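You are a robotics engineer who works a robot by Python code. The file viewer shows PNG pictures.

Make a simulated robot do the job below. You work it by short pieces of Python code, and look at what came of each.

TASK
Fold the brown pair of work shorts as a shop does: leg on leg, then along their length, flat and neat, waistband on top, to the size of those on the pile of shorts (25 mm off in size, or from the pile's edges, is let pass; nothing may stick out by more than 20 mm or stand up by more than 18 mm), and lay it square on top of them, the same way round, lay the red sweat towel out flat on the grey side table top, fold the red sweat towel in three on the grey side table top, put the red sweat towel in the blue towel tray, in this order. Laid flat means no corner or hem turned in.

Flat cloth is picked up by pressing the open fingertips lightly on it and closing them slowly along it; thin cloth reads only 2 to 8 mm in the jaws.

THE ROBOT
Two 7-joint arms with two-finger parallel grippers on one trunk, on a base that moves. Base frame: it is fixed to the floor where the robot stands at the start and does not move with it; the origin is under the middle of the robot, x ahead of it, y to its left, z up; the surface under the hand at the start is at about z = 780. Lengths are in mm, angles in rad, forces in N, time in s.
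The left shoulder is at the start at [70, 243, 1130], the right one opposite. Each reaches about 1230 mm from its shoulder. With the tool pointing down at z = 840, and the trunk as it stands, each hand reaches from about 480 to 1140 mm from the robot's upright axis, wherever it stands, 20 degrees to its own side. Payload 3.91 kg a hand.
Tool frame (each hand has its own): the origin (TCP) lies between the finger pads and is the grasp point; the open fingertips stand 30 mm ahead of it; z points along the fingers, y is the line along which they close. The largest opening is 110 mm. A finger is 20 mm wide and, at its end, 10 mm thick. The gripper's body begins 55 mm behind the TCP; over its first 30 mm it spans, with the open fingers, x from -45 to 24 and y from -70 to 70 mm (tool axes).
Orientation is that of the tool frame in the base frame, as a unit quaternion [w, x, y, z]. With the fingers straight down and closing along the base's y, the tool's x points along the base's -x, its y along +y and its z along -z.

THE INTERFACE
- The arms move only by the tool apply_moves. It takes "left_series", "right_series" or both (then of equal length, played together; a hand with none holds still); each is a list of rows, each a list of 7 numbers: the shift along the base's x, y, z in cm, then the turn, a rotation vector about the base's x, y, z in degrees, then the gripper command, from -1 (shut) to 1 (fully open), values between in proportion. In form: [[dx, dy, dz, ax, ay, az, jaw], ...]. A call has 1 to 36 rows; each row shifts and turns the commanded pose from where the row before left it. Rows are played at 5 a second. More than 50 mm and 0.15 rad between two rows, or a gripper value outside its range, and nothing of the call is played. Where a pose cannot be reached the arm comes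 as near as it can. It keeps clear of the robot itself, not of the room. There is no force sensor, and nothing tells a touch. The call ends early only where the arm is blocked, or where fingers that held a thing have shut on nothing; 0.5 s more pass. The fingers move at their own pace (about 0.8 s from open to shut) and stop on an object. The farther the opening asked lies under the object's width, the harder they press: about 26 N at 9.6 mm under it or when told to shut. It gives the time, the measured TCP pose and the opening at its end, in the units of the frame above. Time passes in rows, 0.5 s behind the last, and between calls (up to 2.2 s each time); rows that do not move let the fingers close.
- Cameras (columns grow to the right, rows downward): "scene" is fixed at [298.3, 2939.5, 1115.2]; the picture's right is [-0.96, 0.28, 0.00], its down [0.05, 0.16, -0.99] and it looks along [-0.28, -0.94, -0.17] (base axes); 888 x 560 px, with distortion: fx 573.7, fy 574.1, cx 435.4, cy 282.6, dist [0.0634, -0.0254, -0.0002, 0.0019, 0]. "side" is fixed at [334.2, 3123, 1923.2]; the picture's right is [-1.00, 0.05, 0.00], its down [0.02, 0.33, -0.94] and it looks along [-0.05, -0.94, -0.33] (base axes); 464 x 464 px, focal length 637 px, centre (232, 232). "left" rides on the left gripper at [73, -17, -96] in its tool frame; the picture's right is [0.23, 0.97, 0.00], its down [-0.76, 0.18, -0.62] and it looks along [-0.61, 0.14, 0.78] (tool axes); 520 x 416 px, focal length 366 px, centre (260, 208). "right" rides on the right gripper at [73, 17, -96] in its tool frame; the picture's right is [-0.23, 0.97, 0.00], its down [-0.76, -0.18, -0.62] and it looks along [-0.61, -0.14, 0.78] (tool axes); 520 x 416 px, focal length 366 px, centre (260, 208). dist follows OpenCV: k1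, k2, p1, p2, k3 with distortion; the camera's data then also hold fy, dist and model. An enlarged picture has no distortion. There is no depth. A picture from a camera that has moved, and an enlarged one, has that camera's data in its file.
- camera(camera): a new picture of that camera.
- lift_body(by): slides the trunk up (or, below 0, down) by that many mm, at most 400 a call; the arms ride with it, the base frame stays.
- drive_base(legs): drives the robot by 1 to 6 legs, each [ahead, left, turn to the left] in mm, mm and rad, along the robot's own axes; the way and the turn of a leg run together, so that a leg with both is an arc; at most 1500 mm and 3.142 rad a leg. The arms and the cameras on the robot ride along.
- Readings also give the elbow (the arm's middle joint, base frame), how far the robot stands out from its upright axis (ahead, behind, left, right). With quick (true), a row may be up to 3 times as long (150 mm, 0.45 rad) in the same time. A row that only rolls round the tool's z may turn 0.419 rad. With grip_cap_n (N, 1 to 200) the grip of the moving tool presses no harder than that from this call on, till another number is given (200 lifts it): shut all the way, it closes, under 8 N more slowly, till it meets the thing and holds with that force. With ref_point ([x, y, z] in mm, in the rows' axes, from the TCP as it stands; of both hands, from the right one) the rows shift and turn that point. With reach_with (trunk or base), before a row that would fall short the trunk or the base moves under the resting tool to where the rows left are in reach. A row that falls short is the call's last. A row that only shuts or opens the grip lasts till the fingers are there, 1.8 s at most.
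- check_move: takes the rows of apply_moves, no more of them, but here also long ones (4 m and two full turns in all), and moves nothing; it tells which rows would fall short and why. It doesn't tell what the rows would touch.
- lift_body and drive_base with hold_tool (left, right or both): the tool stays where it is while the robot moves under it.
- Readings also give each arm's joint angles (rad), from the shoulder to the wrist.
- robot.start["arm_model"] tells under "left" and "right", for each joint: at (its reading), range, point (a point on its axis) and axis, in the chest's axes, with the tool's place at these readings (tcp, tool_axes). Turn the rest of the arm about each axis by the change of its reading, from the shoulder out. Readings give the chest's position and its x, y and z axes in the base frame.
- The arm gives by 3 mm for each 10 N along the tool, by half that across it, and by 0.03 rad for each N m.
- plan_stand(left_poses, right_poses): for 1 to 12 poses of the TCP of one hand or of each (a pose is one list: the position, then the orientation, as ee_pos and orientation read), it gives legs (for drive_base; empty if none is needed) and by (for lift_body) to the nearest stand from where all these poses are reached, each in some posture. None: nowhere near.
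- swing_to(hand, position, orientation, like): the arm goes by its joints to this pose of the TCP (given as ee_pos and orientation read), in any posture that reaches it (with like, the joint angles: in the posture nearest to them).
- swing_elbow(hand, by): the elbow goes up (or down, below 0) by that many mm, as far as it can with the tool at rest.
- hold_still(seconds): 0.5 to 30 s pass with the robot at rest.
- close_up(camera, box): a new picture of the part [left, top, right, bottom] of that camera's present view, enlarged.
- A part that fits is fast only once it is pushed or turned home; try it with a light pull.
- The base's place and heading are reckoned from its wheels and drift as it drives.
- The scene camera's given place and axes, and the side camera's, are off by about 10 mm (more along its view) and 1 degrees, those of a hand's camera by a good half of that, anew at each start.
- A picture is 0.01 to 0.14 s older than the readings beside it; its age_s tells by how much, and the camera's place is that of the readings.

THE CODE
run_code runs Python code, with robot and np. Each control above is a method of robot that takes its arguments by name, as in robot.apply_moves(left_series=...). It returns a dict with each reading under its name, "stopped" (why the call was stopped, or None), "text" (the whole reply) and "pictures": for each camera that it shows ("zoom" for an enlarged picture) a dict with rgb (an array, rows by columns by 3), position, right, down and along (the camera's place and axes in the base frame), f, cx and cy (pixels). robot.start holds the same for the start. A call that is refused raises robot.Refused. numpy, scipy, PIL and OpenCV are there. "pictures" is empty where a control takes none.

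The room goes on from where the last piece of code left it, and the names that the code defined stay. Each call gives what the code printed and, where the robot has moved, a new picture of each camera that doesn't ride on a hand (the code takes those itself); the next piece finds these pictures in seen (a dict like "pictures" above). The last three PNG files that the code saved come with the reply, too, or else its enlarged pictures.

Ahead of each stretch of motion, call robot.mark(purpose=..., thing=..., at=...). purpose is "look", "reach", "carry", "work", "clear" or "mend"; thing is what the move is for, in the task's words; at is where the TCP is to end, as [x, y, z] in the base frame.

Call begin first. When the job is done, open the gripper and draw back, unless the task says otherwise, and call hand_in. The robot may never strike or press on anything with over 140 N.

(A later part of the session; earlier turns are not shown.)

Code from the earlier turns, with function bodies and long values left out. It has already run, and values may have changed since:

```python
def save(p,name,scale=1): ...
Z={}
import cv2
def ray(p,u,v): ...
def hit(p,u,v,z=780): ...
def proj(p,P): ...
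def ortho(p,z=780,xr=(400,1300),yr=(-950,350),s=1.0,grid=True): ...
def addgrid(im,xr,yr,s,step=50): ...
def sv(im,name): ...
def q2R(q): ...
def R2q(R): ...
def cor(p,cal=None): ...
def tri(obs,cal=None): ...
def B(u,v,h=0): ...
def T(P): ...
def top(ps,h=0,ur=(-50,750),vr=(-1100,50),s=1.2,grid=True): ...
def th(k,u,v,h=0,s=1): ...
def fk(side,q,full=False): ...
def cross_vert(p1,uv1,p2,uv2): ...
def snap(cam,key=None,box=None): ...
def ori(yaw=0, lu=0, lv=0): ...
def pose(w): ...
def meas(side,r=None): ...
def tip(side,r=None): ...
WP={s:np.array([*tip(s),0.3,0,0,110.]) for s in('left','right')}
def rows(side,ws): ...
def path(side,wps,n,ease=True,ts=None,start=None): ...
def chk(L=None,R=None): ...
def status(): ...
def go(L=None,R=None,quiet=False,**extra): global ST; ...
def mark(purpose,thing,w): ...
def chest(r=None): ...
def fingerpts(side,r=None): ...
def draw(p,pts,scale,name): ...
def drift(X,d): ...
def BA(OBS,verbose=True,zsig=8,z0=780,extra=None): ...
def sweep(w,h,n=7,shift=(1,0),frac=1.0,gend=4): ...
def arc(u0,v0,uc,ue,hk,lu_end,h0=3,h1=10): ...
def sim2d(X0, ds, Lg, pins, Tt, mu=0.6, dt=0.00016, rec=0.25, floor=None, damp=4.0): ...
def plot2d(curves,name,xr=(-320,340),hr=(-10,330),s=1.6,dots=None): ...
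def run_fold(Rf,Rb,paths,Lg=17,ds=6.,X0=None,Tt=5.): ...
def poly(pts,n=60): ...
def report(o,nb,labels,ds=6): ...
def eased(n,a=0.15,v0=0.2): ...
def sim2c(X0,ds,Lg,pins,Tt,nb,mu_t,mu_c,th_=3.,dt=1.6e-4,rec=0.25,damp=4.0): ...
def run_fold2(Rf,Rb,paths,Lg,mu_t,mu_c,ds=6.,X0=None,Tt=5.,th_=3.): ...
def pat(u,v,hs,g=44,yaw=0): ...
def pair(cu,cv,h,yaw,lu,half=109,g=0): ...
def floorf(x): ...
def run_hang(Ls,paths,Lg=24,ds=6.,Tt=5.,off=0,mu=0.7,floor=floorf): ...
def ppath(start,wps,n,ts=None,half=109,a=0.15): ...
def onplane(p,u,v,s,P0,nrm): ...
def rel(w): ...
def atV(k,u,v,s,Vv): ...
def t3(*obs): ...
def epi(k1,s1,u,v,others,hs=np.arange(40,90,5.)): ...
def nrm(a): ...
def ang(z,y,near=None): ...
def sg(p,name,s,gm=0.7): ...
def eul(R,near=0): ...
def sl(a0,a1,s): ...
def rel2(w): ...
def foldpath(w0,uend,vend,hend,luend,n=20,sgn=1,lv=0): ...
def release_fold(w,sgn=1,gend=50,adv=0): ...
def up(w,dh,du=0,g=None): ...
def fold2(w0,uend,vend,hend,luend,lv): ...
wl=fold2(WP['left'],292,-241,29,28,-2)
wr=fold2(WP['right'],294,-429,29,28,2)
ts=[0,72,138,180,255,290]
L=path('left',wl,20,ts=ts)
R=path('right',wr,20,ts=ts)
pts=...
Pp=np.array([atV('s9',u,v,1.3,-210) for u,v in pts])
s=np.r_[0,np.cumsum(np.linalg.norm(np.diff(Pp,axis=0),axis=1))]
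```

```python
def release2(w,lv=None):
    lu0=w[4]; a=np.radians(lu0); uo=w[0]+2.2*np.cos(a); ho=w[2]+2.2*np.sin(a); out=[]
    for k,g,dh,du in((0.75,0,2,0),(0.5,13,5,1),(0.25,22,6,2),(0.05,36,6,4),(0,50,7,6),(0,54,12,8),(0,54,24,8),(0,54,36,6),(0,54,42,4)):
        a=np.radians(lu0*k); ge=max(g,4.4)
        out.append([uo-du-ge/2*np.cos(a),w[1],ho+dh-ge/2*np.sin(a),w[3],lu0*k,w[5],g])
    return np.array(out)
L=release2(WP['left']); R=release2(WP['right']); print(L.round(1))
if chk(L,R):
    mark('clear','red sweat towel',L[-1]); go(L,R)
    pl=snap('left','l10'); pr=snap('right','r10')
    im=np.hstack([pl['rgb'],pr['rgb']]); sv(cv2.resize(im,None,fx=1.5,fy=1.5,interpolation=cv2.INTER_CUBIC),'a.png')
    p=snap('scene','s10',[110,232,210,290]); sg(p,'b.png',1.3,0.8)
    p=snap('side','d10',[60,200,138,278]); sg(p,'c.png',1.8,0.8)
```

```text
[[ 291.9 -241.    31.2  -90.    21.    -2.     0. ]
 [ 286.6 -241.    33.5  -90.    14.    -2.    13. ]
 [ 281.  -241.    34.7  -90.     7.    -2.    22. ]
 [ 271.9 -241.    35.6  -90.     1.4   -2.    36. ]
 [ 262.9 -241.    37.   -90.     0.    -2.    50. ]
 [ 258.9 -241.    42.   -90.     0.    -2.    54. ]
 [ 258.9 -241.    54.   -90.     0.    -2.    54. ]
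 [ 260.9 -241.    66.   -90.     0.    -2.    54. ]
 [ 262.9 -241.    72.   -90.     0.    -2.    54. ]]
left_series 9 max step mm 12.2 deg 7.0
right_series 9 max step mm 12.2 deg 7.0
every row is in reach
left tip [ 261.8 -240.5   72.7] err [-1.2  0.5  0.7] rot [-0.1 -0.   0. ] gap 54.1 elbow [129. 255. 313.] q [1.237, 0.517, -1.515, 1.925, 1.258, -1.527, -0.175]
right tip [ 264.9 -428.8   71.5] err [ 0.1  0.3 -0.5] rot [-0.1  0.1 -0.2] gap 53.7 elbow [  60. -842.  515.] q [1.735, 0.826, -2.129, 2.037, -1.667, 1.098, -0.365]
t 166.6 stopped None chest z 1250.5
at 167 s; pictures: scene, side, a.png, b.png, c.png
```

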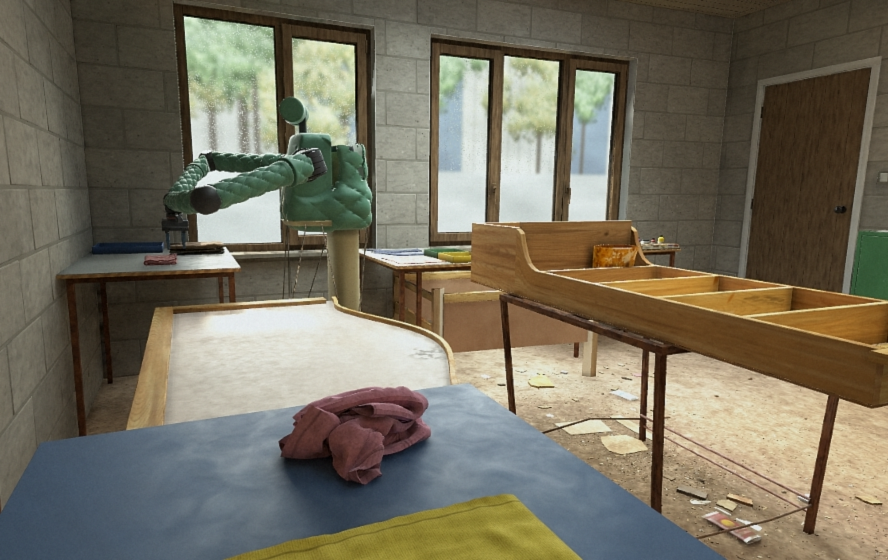

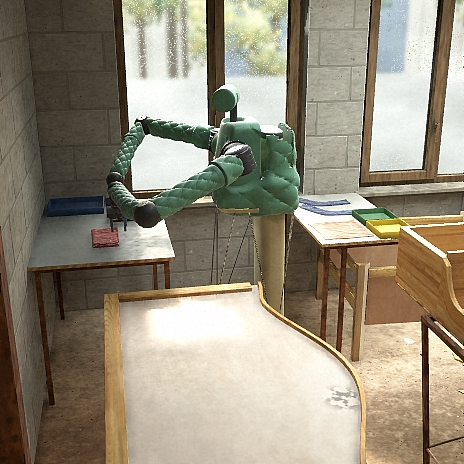

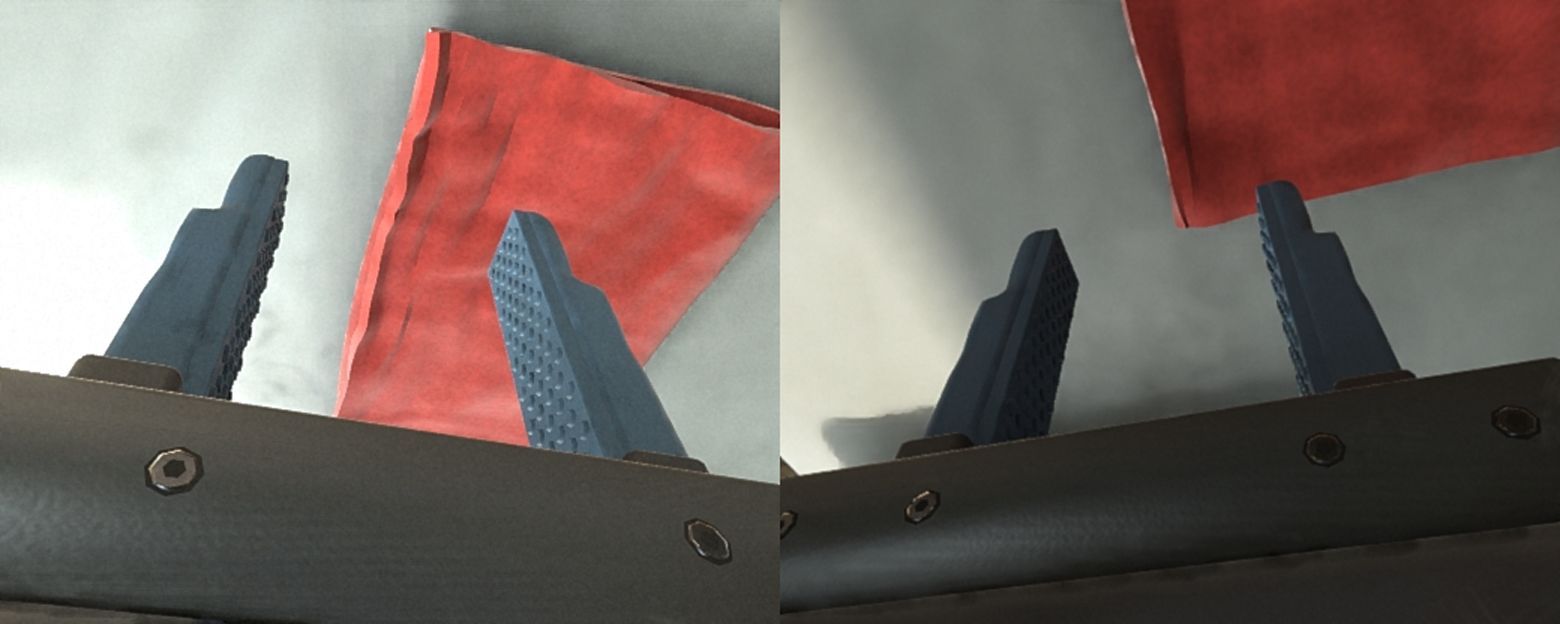

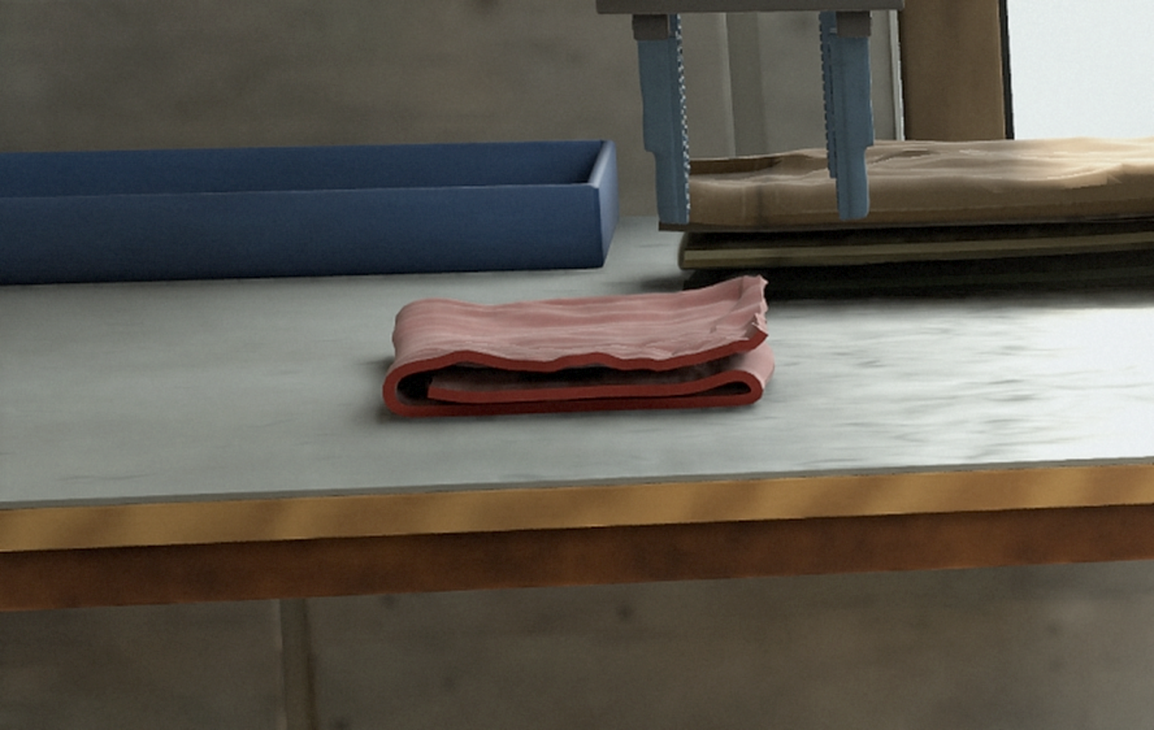

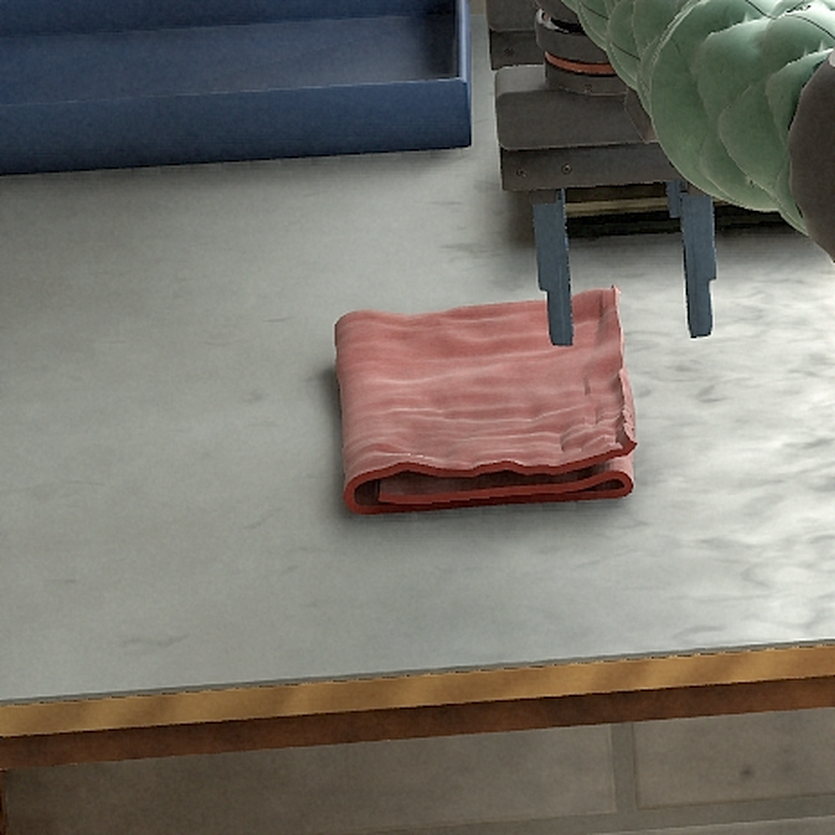

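```python
for nm,(u,v) in dict(hemL=(765,333),bulb1=(740,368),wave=(468,351),crease2top=(425,358),mid=(560,364),ext1=(764,388),ext2=(383,392)).items(): print(nm,atV('s10',u,v,1.3,-209))
print('hem R',t3(('s10',1.3,760,276),('d10',1.8,616,287)), atV('s10',760,276,1.3,-455))
print('crease2 R',t3(('s10',1.3,412,299),('d10',1.8,355,311)), atV('s10',412,299,1.3,-455))
sv(top([Z['l10']],22,(230,450),(-500,-170),2.6),'a.png')
sv(top([Z['r10']],20,(230,450),(-500,-170),2.6),'b.png')
p=snap('scene','s10z',[140,250,180,272]); sg(p,'c.png',1.3,0.7)
```

```text
hemL [ 263.6 -209.    29.9]
bulb1 [ 273.4 -209.    16.3]
wave [ 369.8 -209.    26.8]
crease2top [ 385.  -209.    24.6]
mid [ 337.6 -209.    20.4]
ext1 [ 265.2 -209.     8. ]
ext2 [ 400.4 -209.    11.9]
hem R [ 267.3 -444.    28.9] [ 267.7 -455.    27.8]
crease2 R [ 399.6 -448.9   23.4] [ 402.  -455.    22.6]
at 167 s; pictures: a.png, b.png, c.png
```

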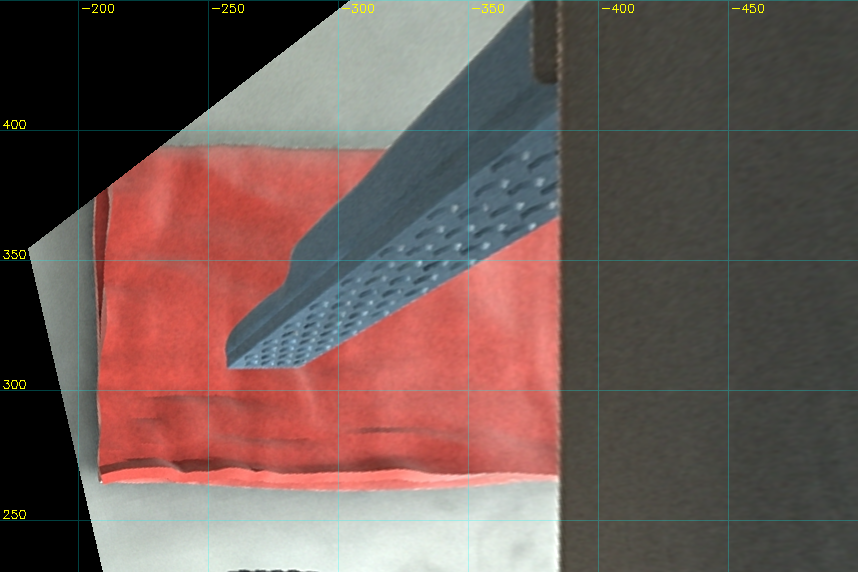

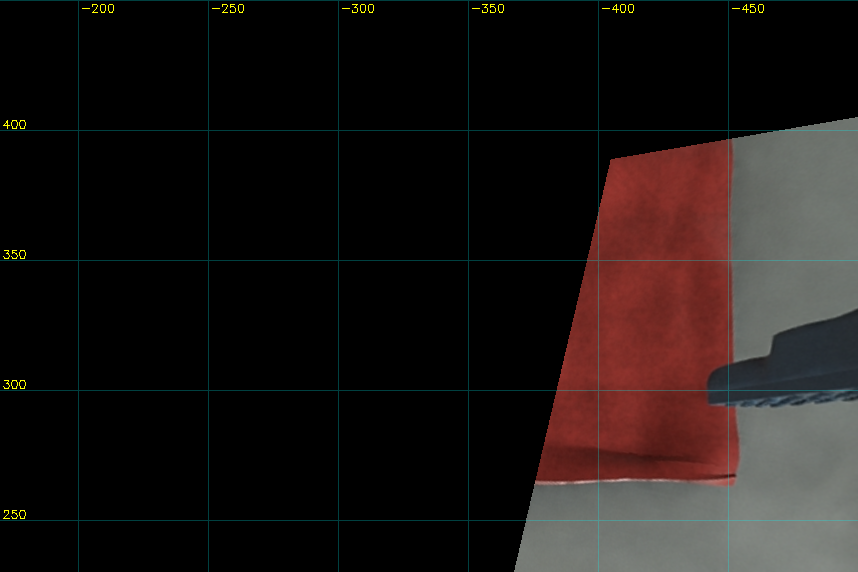

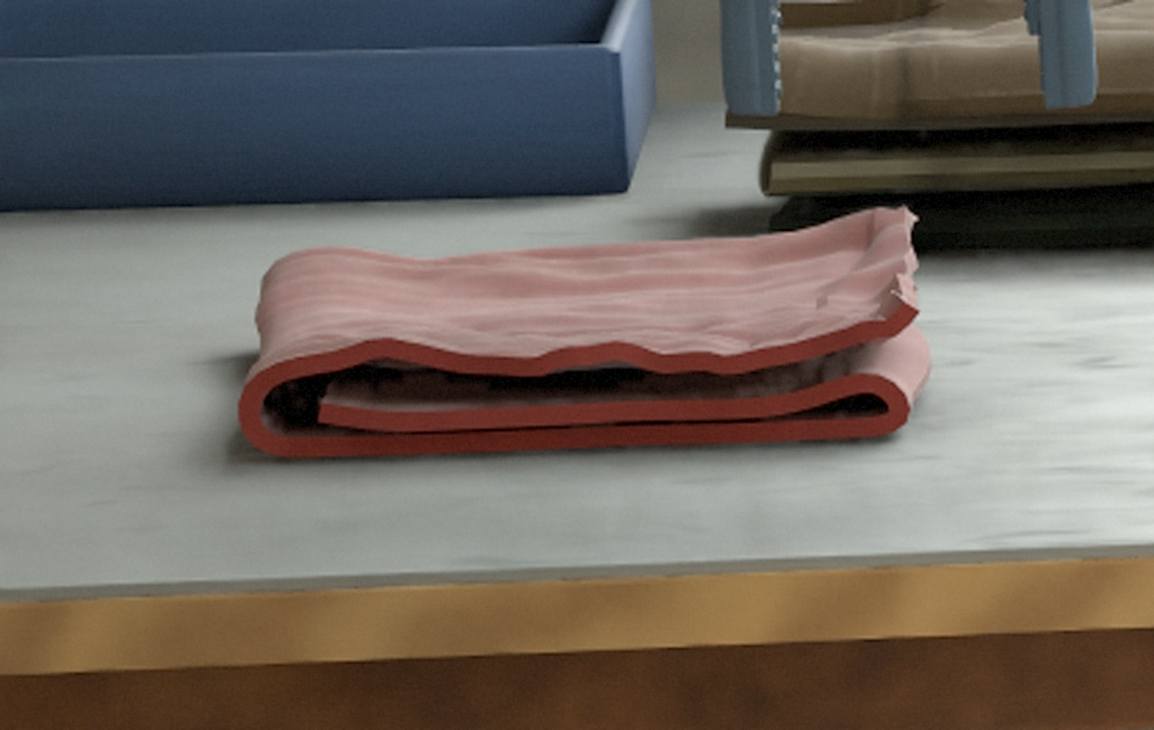

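```python
wl=[333,-236,9,-90,0,-2,110]; wr=[335,-426,7.5,-90,0,2,110]
ts=[0,55,95,150]
L=path('left',[[312,-238,62,-90,0,-2,100],[333,-236,40,-90,0,-2,110],wl],10,ts=ts); R=path('right',[[314,-427,61,-90,0,2,100],[335,-426,39,-90,0,2,110],wr],10,ts=ts)
if chk(L,R):
    mark('work','red sweat towel',wl); go(L,R)
    pl=snap('left','l11'); pr=snap('right','r11')
    im=np.hstack([pl['rgb'],pr['rgb']]); sv(cv2.resize(im,None,fx=1.5,fy=1.5,interpolation=cv2.INTER_CUBIC),'a.png')
    p=snap('scene','s11',[130,240,190,278]); sg(p,'b.png',1.3,0.8)
```

```text
left_series 10 max step mm 17.0 deg 0.0
right_series 10 max step mm 17.1 deg 0.0
every row is in reach
left tip [ 331.3 -235.8   10.2] err [-1.7  0.2  1.2] rot [-0.1  0.1 -0.2] gap 109.8 elbow [134. 234. 295.] q [1.206, 0.473, -1.545, 1.719, 1.232, -1.443, -0.321]
right tip [ 335.1 -425.7    9.6] err [0.  0.3 2.1] rot [ 0.  -0.  -0.2] gap 110.2 elbow [  94. -804.  480.] q [1.635, 0.735, -2.119, 1.824, -1.649, 1.035, -0.469]
t 168.9 stopped None chest z 1251.9
at 169 s; pictures: scene, side, a.png, b.png
```

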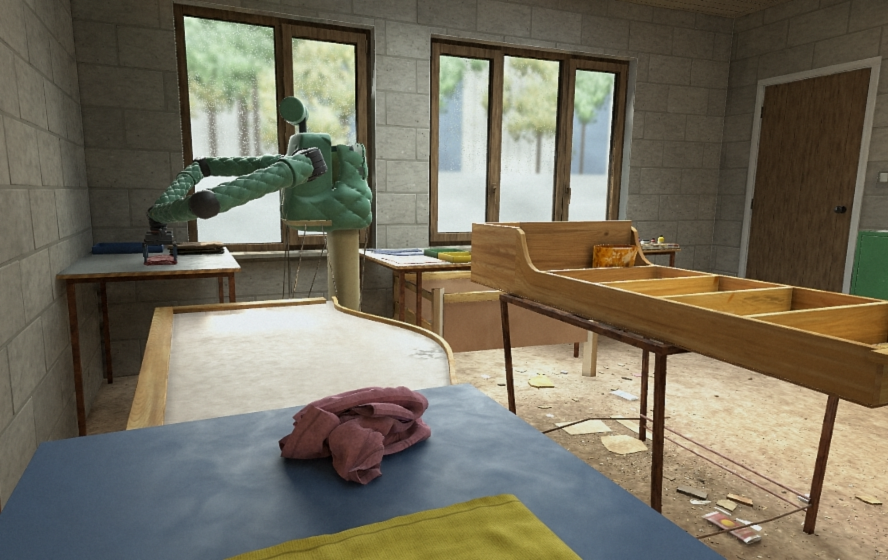

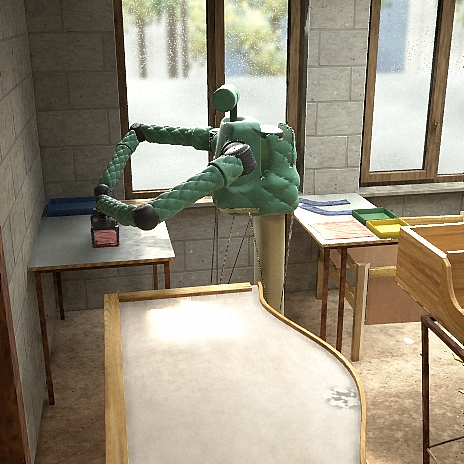

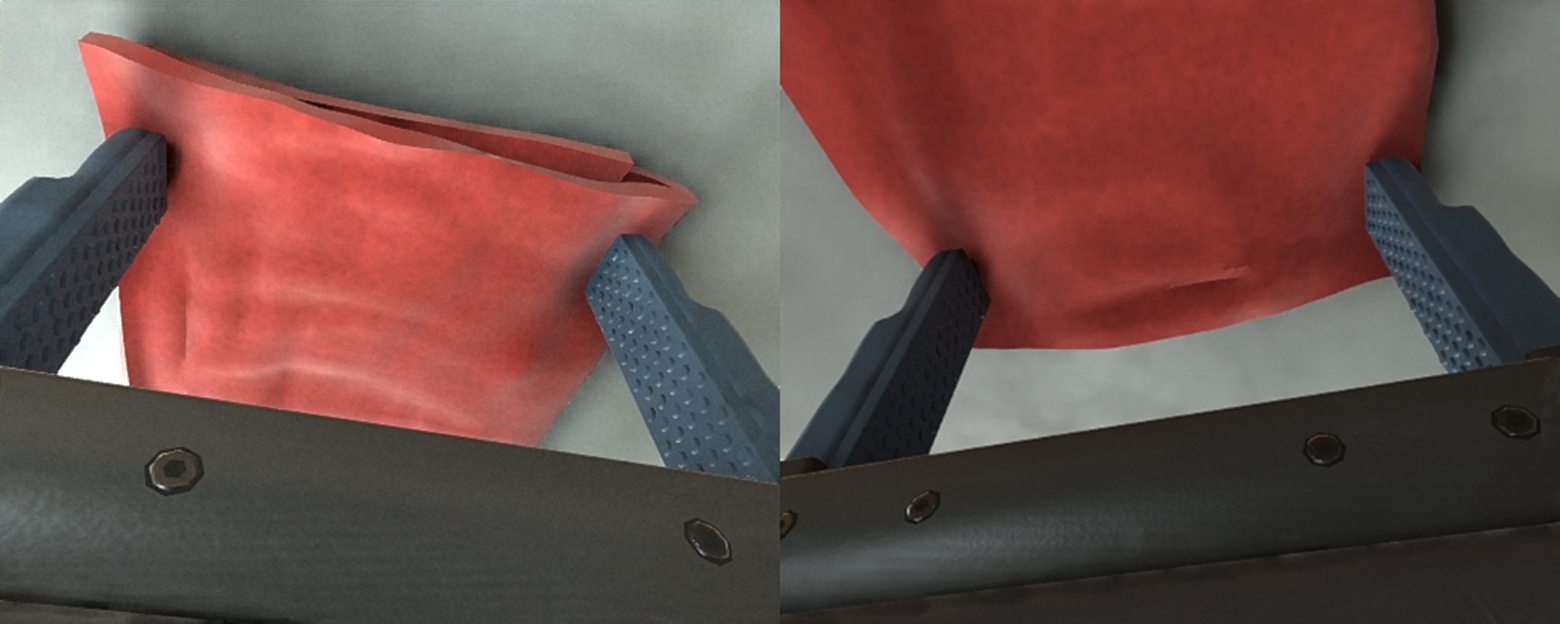

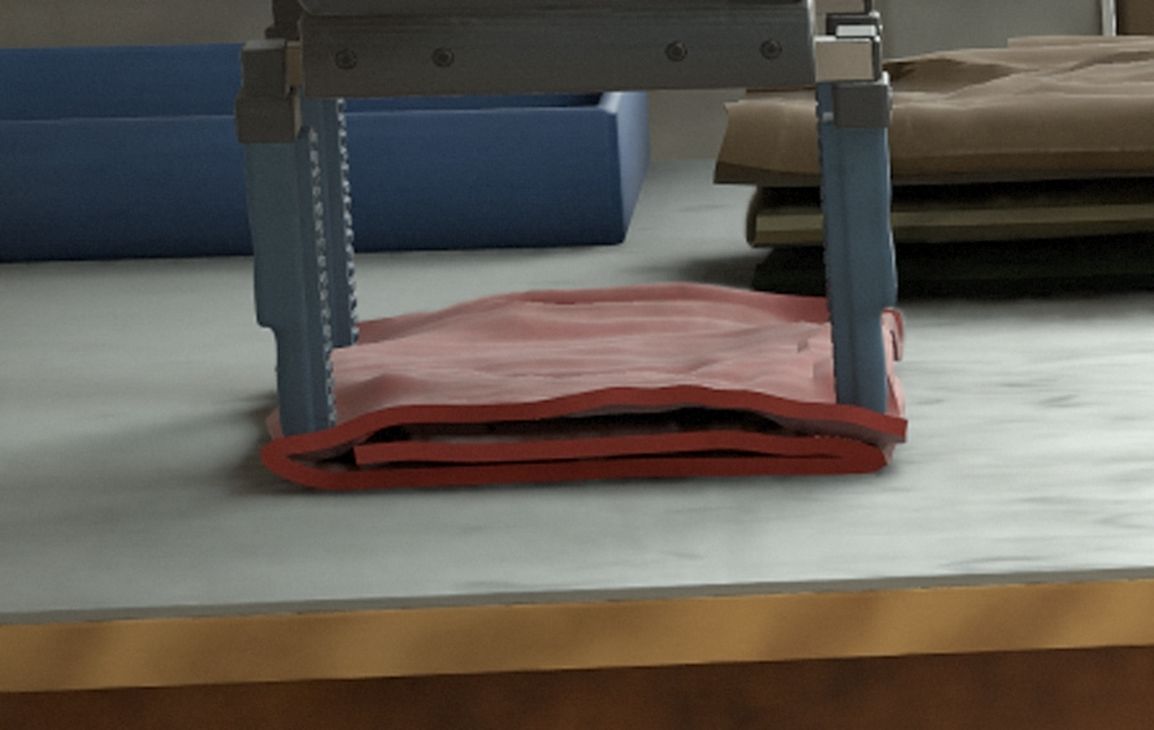

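```python
wl=[170,-90,200,-90,0,0,110]; wr=[335,-432,95,-45,0,4,85]
L=path('left',[up(WP['left'],36),[305,-205,105,-90,0,-2,110],wl],12,ts=[0,55,130,290])
R=path('right',[up(WP['right'],32),[335,-430,72,-80,0,2,105],wr],12,ts=[0,55,120,290])
print(R.round(1))
if chk(L,R):
    mark('clear','red sweat towel',wl); go(L,R)
    pl=snap('left','l12'); pr=snap('right','r12')
    im=np.hstack([pl['rgb'],pr['rgb']]); sv(cv2.resize(im,None,fx=1.5,fy=1.5,interpolation=cv2.INTER_CUBIC),'a.png')
    p=snap('scene','s12',[130,240,190,278]); sg(p,'b.png',1.3,0.8)
    p=snap('side','d12',[60,200,138,278]); sg(p,'c.png',1.8,0.8)
```

```text
[[ 335.  -426.    12.9  -90.     0.     2.   110. ]
 [ 335.  -426.    25.   -90.     0.     2.   110. ]
 [ 335.  -426.    41.   -90.     0.     2.   110. ]
 [ 335.  -427.8   57.9  -86.5    0.     2.   108.3]
 [ 335.  -429.9   70.9  -80.7    0.     2.   105.4]
 [ 335.  -430.5   77.6  -75.6    0.     2.1  102.7]
 [ 335.  -431.    83.4  -70.2    0.     2.2   99.7]
 [ 335.  -431.4   88.2  -64.4    0.     2.5   96.4]
 [ 335.  -431.7   91.9  -58.3    0.     3.    92.9]
 [ 335.  -431.9   94.2  -51.9    0.     3.4   89.1]
 [ 335.  -432.    94.9  -47.1    0.     3.8   86.3]
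 [ 335.  -432.    95.   -45.     0.     4.    85. ]]
left_series 12 max step mm 40.0 deg 0.5
right_series 12 max step mm 16.9 deg 6.4
every row is in reach
left tip [168.9 -88.9 200.2] err [-1.2  1.3  0.2] rot [-0.4 -0.1  0. ] gap 110.2 elbow [ 45. 399. 389.] q [1.346, 0.845, -1.419, 2.283, 1.435, -1.646, -0.154]
right tip [ 334.7 -431.2   94.4] err [-0.2  0.7 -0.6] rot [0.1 0.  0.1] gap 86.4 elbow [  69. -830.  517.] q [1.735, 0.799, -2.077, 1.888, -1.55, 1.101, -1.306]
t 171.9 stopped None chest z 1249.8
at 172 s; pictures: scene, side, a.png, b.png, c.png
```

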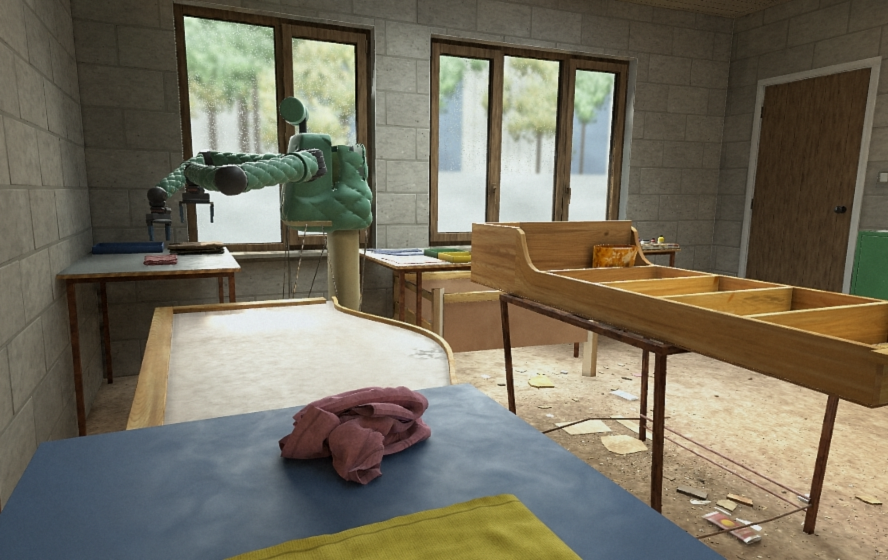

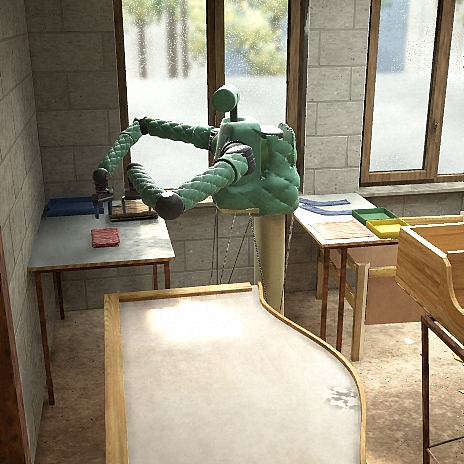

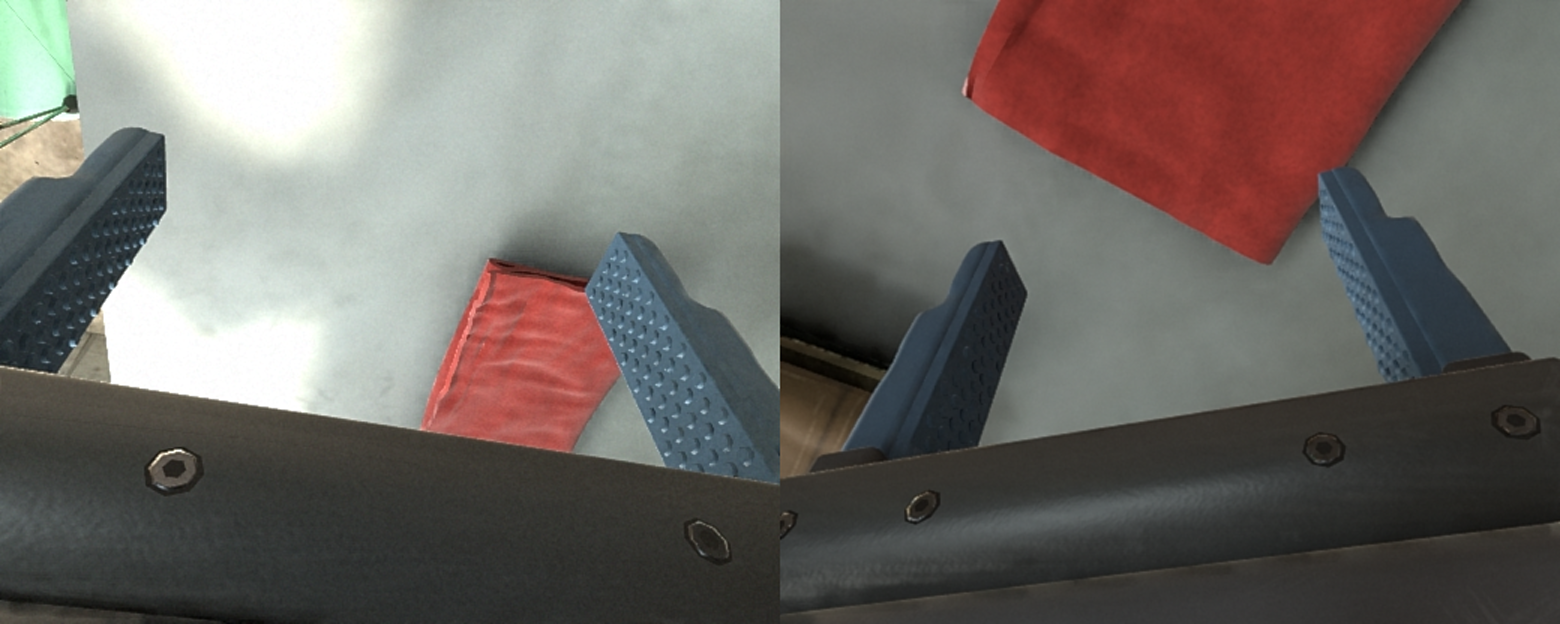

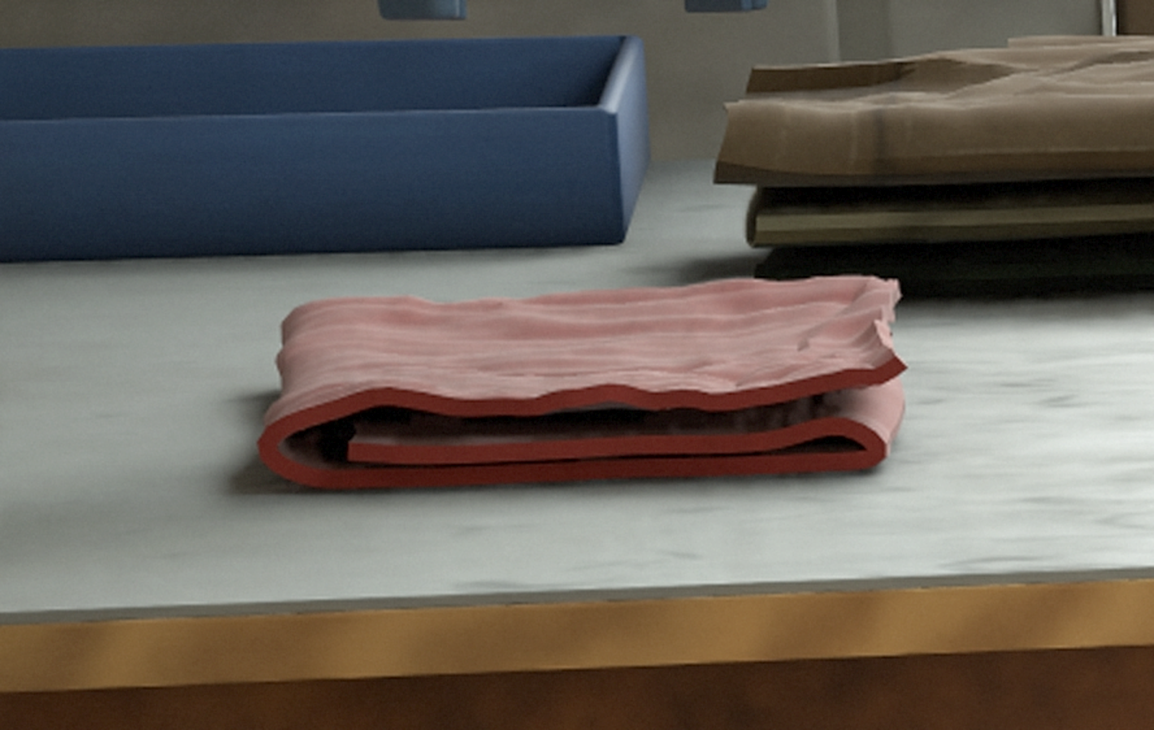

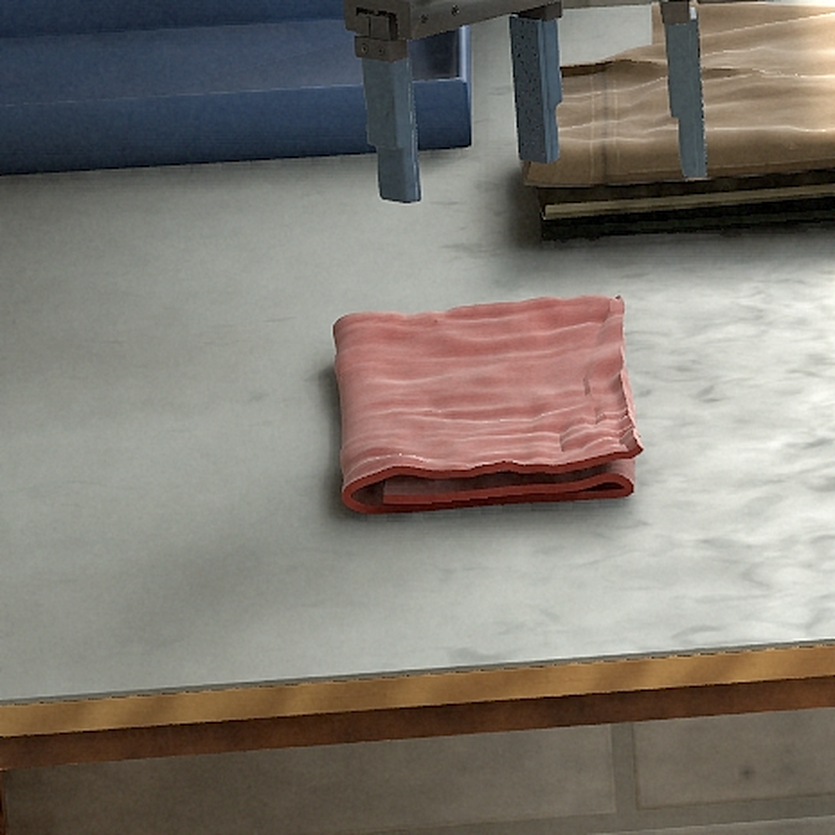

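```python
for nm,(u,v) in dict(hemL=(895,352),wave=(385,390),mid=(620,385),ext1=(890,450),ext2=(258,445)).items(): print(nm,atV('s12',u,v,1.3,-209))
sv(top([Z['r12']],19,(230,450),(-520,-330),3.5),'a.png')
print('right end corners',th('r12',967-780,95,22,1.5),th('r12',1270-780,263,17,1.5),th('r12',1120-780,185,18,1.5))
print('tri near-right',t3(('r12',1.5,967-780,90),('d12',1.8,620,297)),'far-right',t3(('r12',1.5,1270-780,263),('d12',1.8,338,320)))
p=snap('side','dt',[35,180,113,258]); sg(p,'b.png',1.8,0.7)
sv(top([p],39,(300,720),(-1100,-740),2),'c.png')
```

```text
hemL [ 261.9 -209.    29.4]
wave [ 373.5 -209.    24.4]
mid [ 322.7 -209.    23.7]
ext1 [ 264.3 -209.     5.5]
ext2 [ 401.4 -209.    12.3]
right end corners [ 266.1 -448.3   22. ] [ 405.4 -449.5   17. ] [ 329.7 -451.4   18. ]
tri near-right [ 265.5 -446.5   22.6] far-right [ 405.6 -449.2   18.8]
at 172 s; pictures: a.png, b.png, c.png
```

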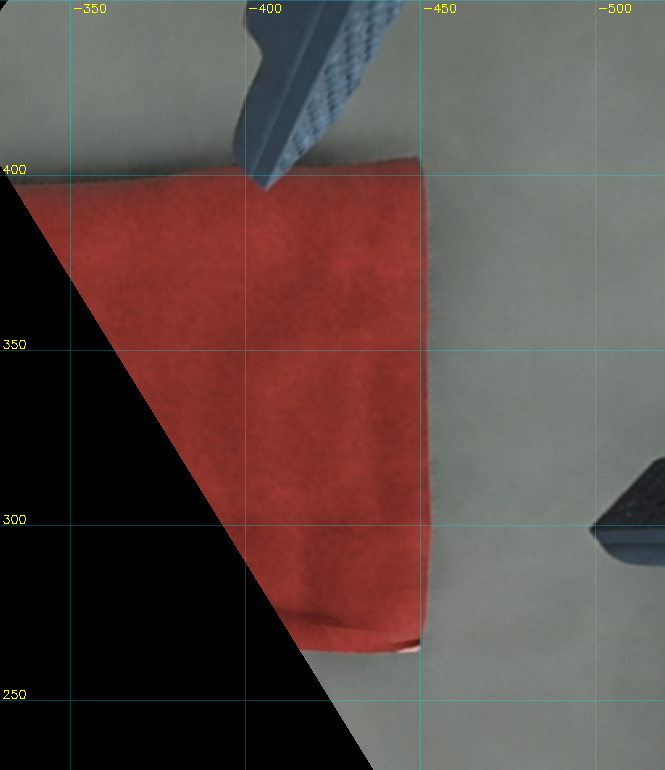

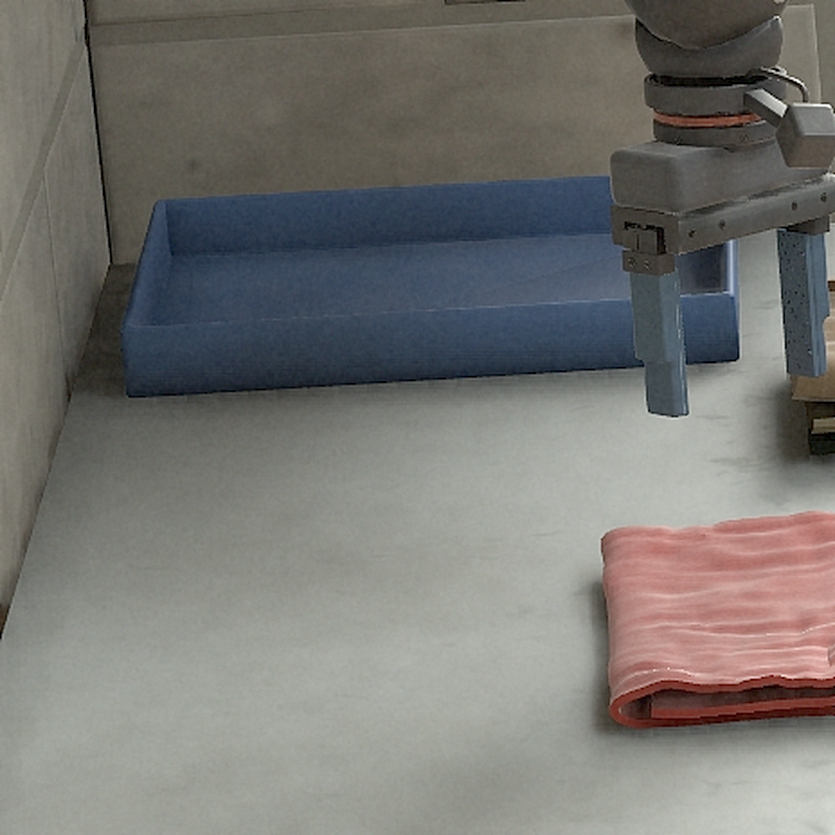

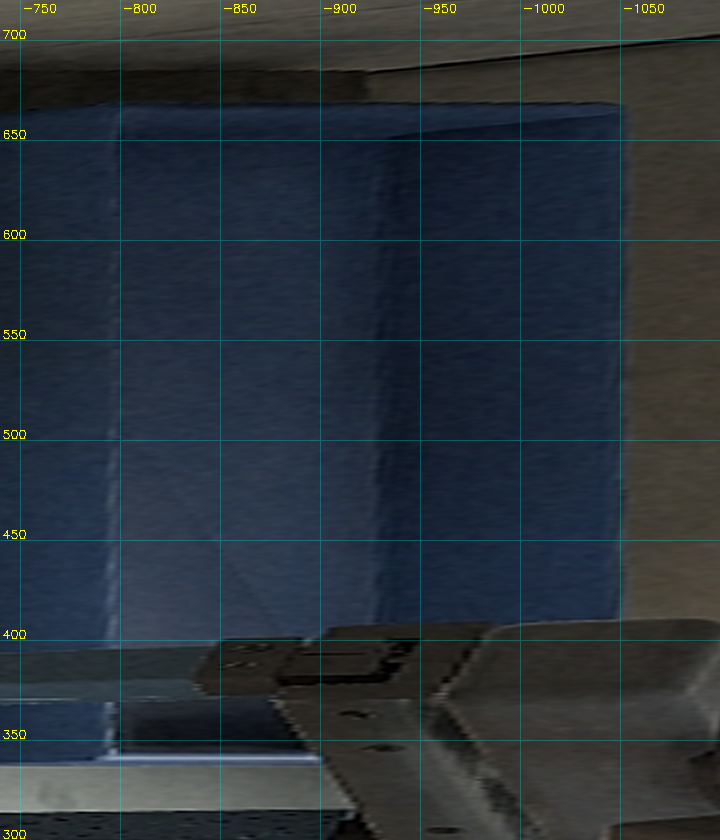

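```python
def pinch3(g,vi=-410,hi=7.5,u=331,gcmd=None):
    th_=np.degrees(np.arcsin(min(10.0/(g+6.5),np.sin(np.radians(20))))); a=np.radians(th_)
    return [u,vi-g/2*np.cos(a),hi-g/2*np.sin(a),0,0,th_,g if gcmd is None else gcmd]
w=pinch3(62); print(np.round(w,1))
R=path('right',[[333,-437,72,-16,0,7,70],[331,w[1],36,0,0,w[5],62],w],12,ts=[0,75,140,215])
if chk(None,R):
    mark('reach','red sweat towel',w); go(None,R)
    pr=snap('right','r13'); save(pr,'a.png',2)
    p=snap('scene','s13',[130,235,190,273]); sg(p,'b.png',1.3,0.8)
```

```text
[ 331.  -440.7    3.     0.     0.     8.4   62. ]
right_series 12 max step mm 13.1 deg 8.6
every row is in reach
left tip [168.1 -89.1 200.4] err [-2.   1.1  0.4] rot [-0.4 -0.3  0. ] gap 110.2 elbow [ 45. 399. 389.] q [1.346, 0.843, -1.419, 2.283, 1.435, -1.646, -0.154]
right tip [ 330.5 -439.6    5.3] err [-0.6  1.2  2.3] rot [-0.1 -0.1 -0.1] gap 61.5 elbow [  69. -835.  464.] q [1.6, 0.81, -2.084, 1.831, -1.609, 0.963, -2.133]
t 174.6 stopped None chest z 1250.1
at 175 s; pictures: scene, side, a.png, b.png
```

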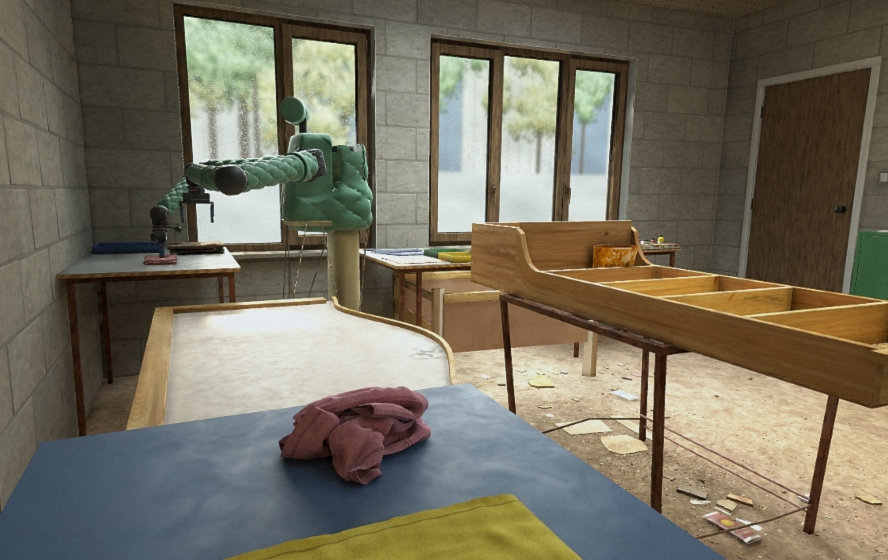

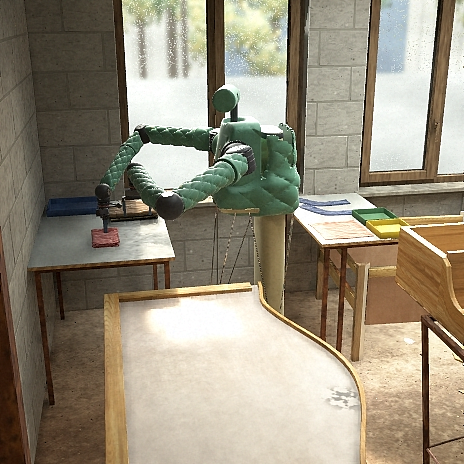

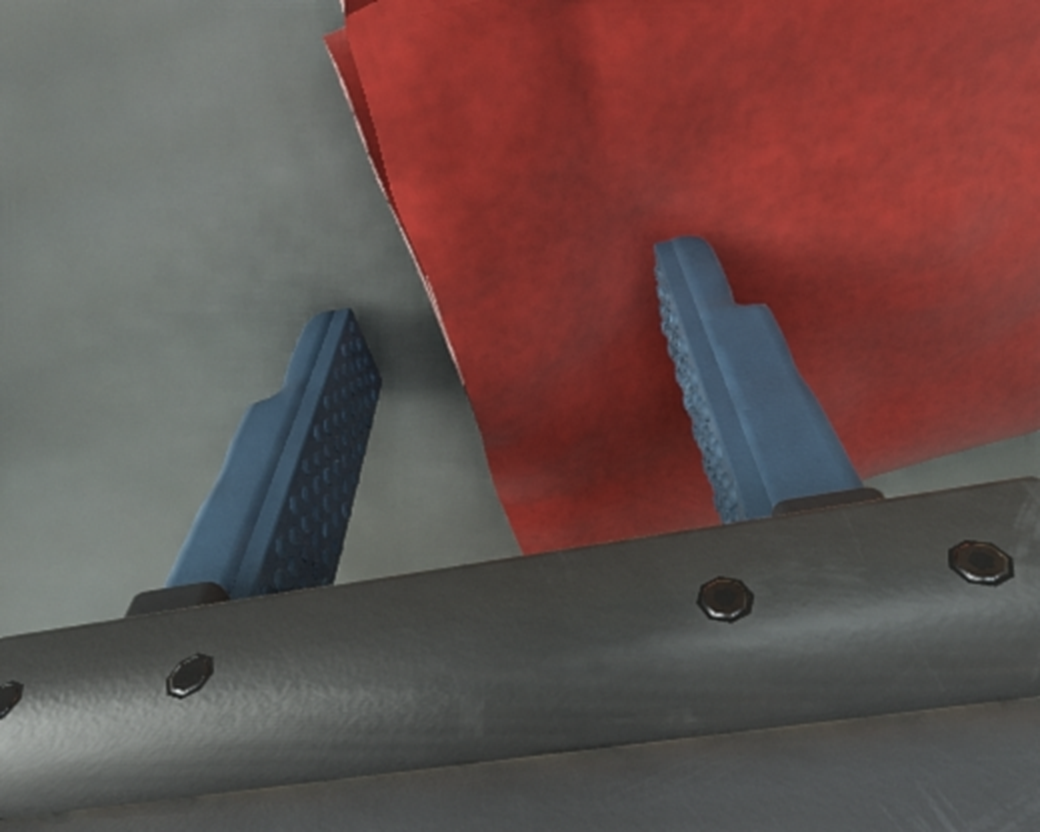

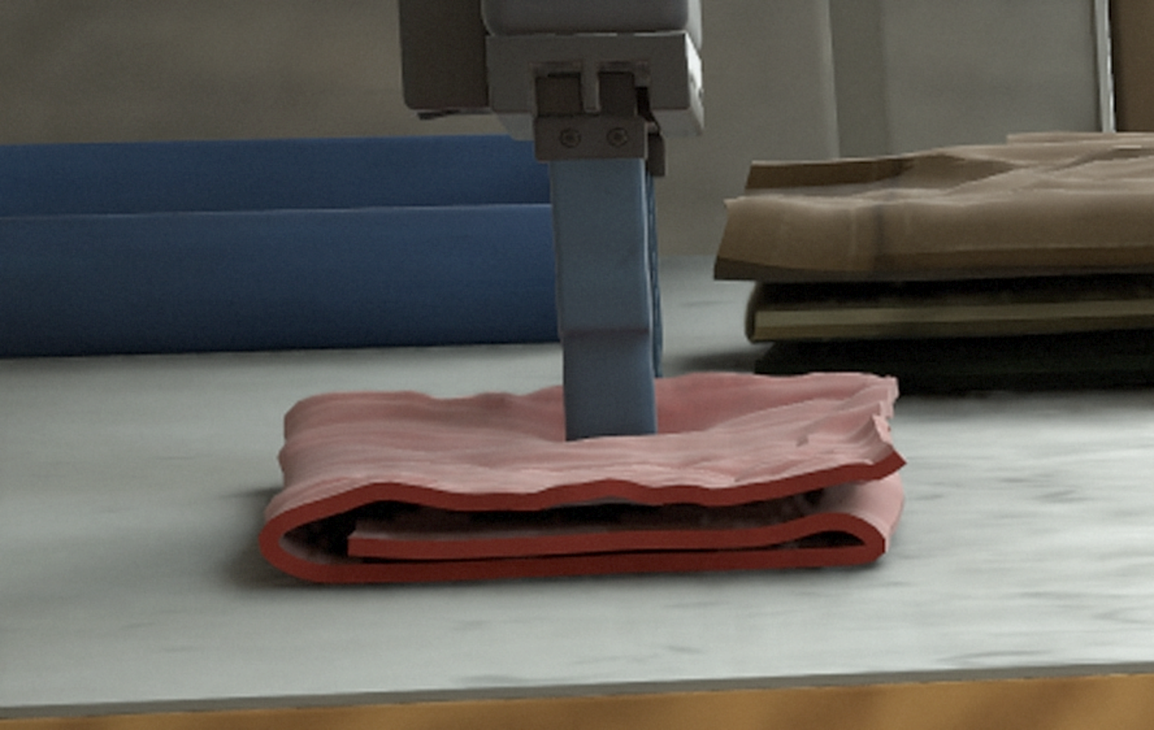

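```python
R=np.array([pinch3(g,hi=7.2) for g in (56,50,44,38,32,26,20)]+[pinch3(15,hi=7.2,gcmd=12),pinch3(13,hi=7.2,gcmd=0),pinch3(13,hi=7.2,gcmd=0)])
print(R.round(1))
if chk(None,R):
    go(None,R)
    pr=snap('right','r14'); save(pr,'a.png',2)
    p=snap('scene','s14',[130,235,190,273]); sg(p,'b.png',1.3,0.8)
    p=snap('side','d14',[75,205,135,265]); sg(p,'c.png',1.8,0.8)
```

```text
[[ 331.  -437.6    2.7    0.     0.     9.2   56. ]
 [ 331.  -434.6    2.8    0.     0.    10.2   50. ]
 [ 331.  -431.6    2.8    0.     0.    11.4   44. ]
 [ 331.  -428.5    2.9    0.     0.    13.    38. ]
 [ 331.  -425.5    3.     0.     0.    15.1   32. ]
 [ 331.  -422.4    3.2    0.     0.    17.9   26. ]
 [ 331.  -419.4    3.8    0.     0.    20.    20. ]
 [ 331.  -417.     4.6    0.     0.    20.    12. ]
 [ 331.  -416.1    5.     0.     0.    20.     0. ]
 [ 331.  -416.1    5.     0.     0.    20.     0. ]]
right_series 10 max step mm 2.6 deg 2.9
every row is in reach
left tip [168.5 -89.1 200.1] err [-1.6  1.   0.1] rot [-0.3 -0.2  0. ] gap 110.2 elbow [ 45. 399. 387.] q [1.347, 0.843, -1.417, 2.281, 1.438, -1.648, -0.154]
right tip [ 332.1 -415.6    8.4] err [0.8 0.5 3.4] rot [ 0.2 -0.5 -0.2] gap 10.5 elbow [  52. -851.  442.] q [1.546, 0.853, -2.019, 1.824, -1.484, 0.827, -2.262]
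t 176.9 stopped None chest z 1248.1
at 177 s; pictures: scene, side, a.png, b.png, c.png
```

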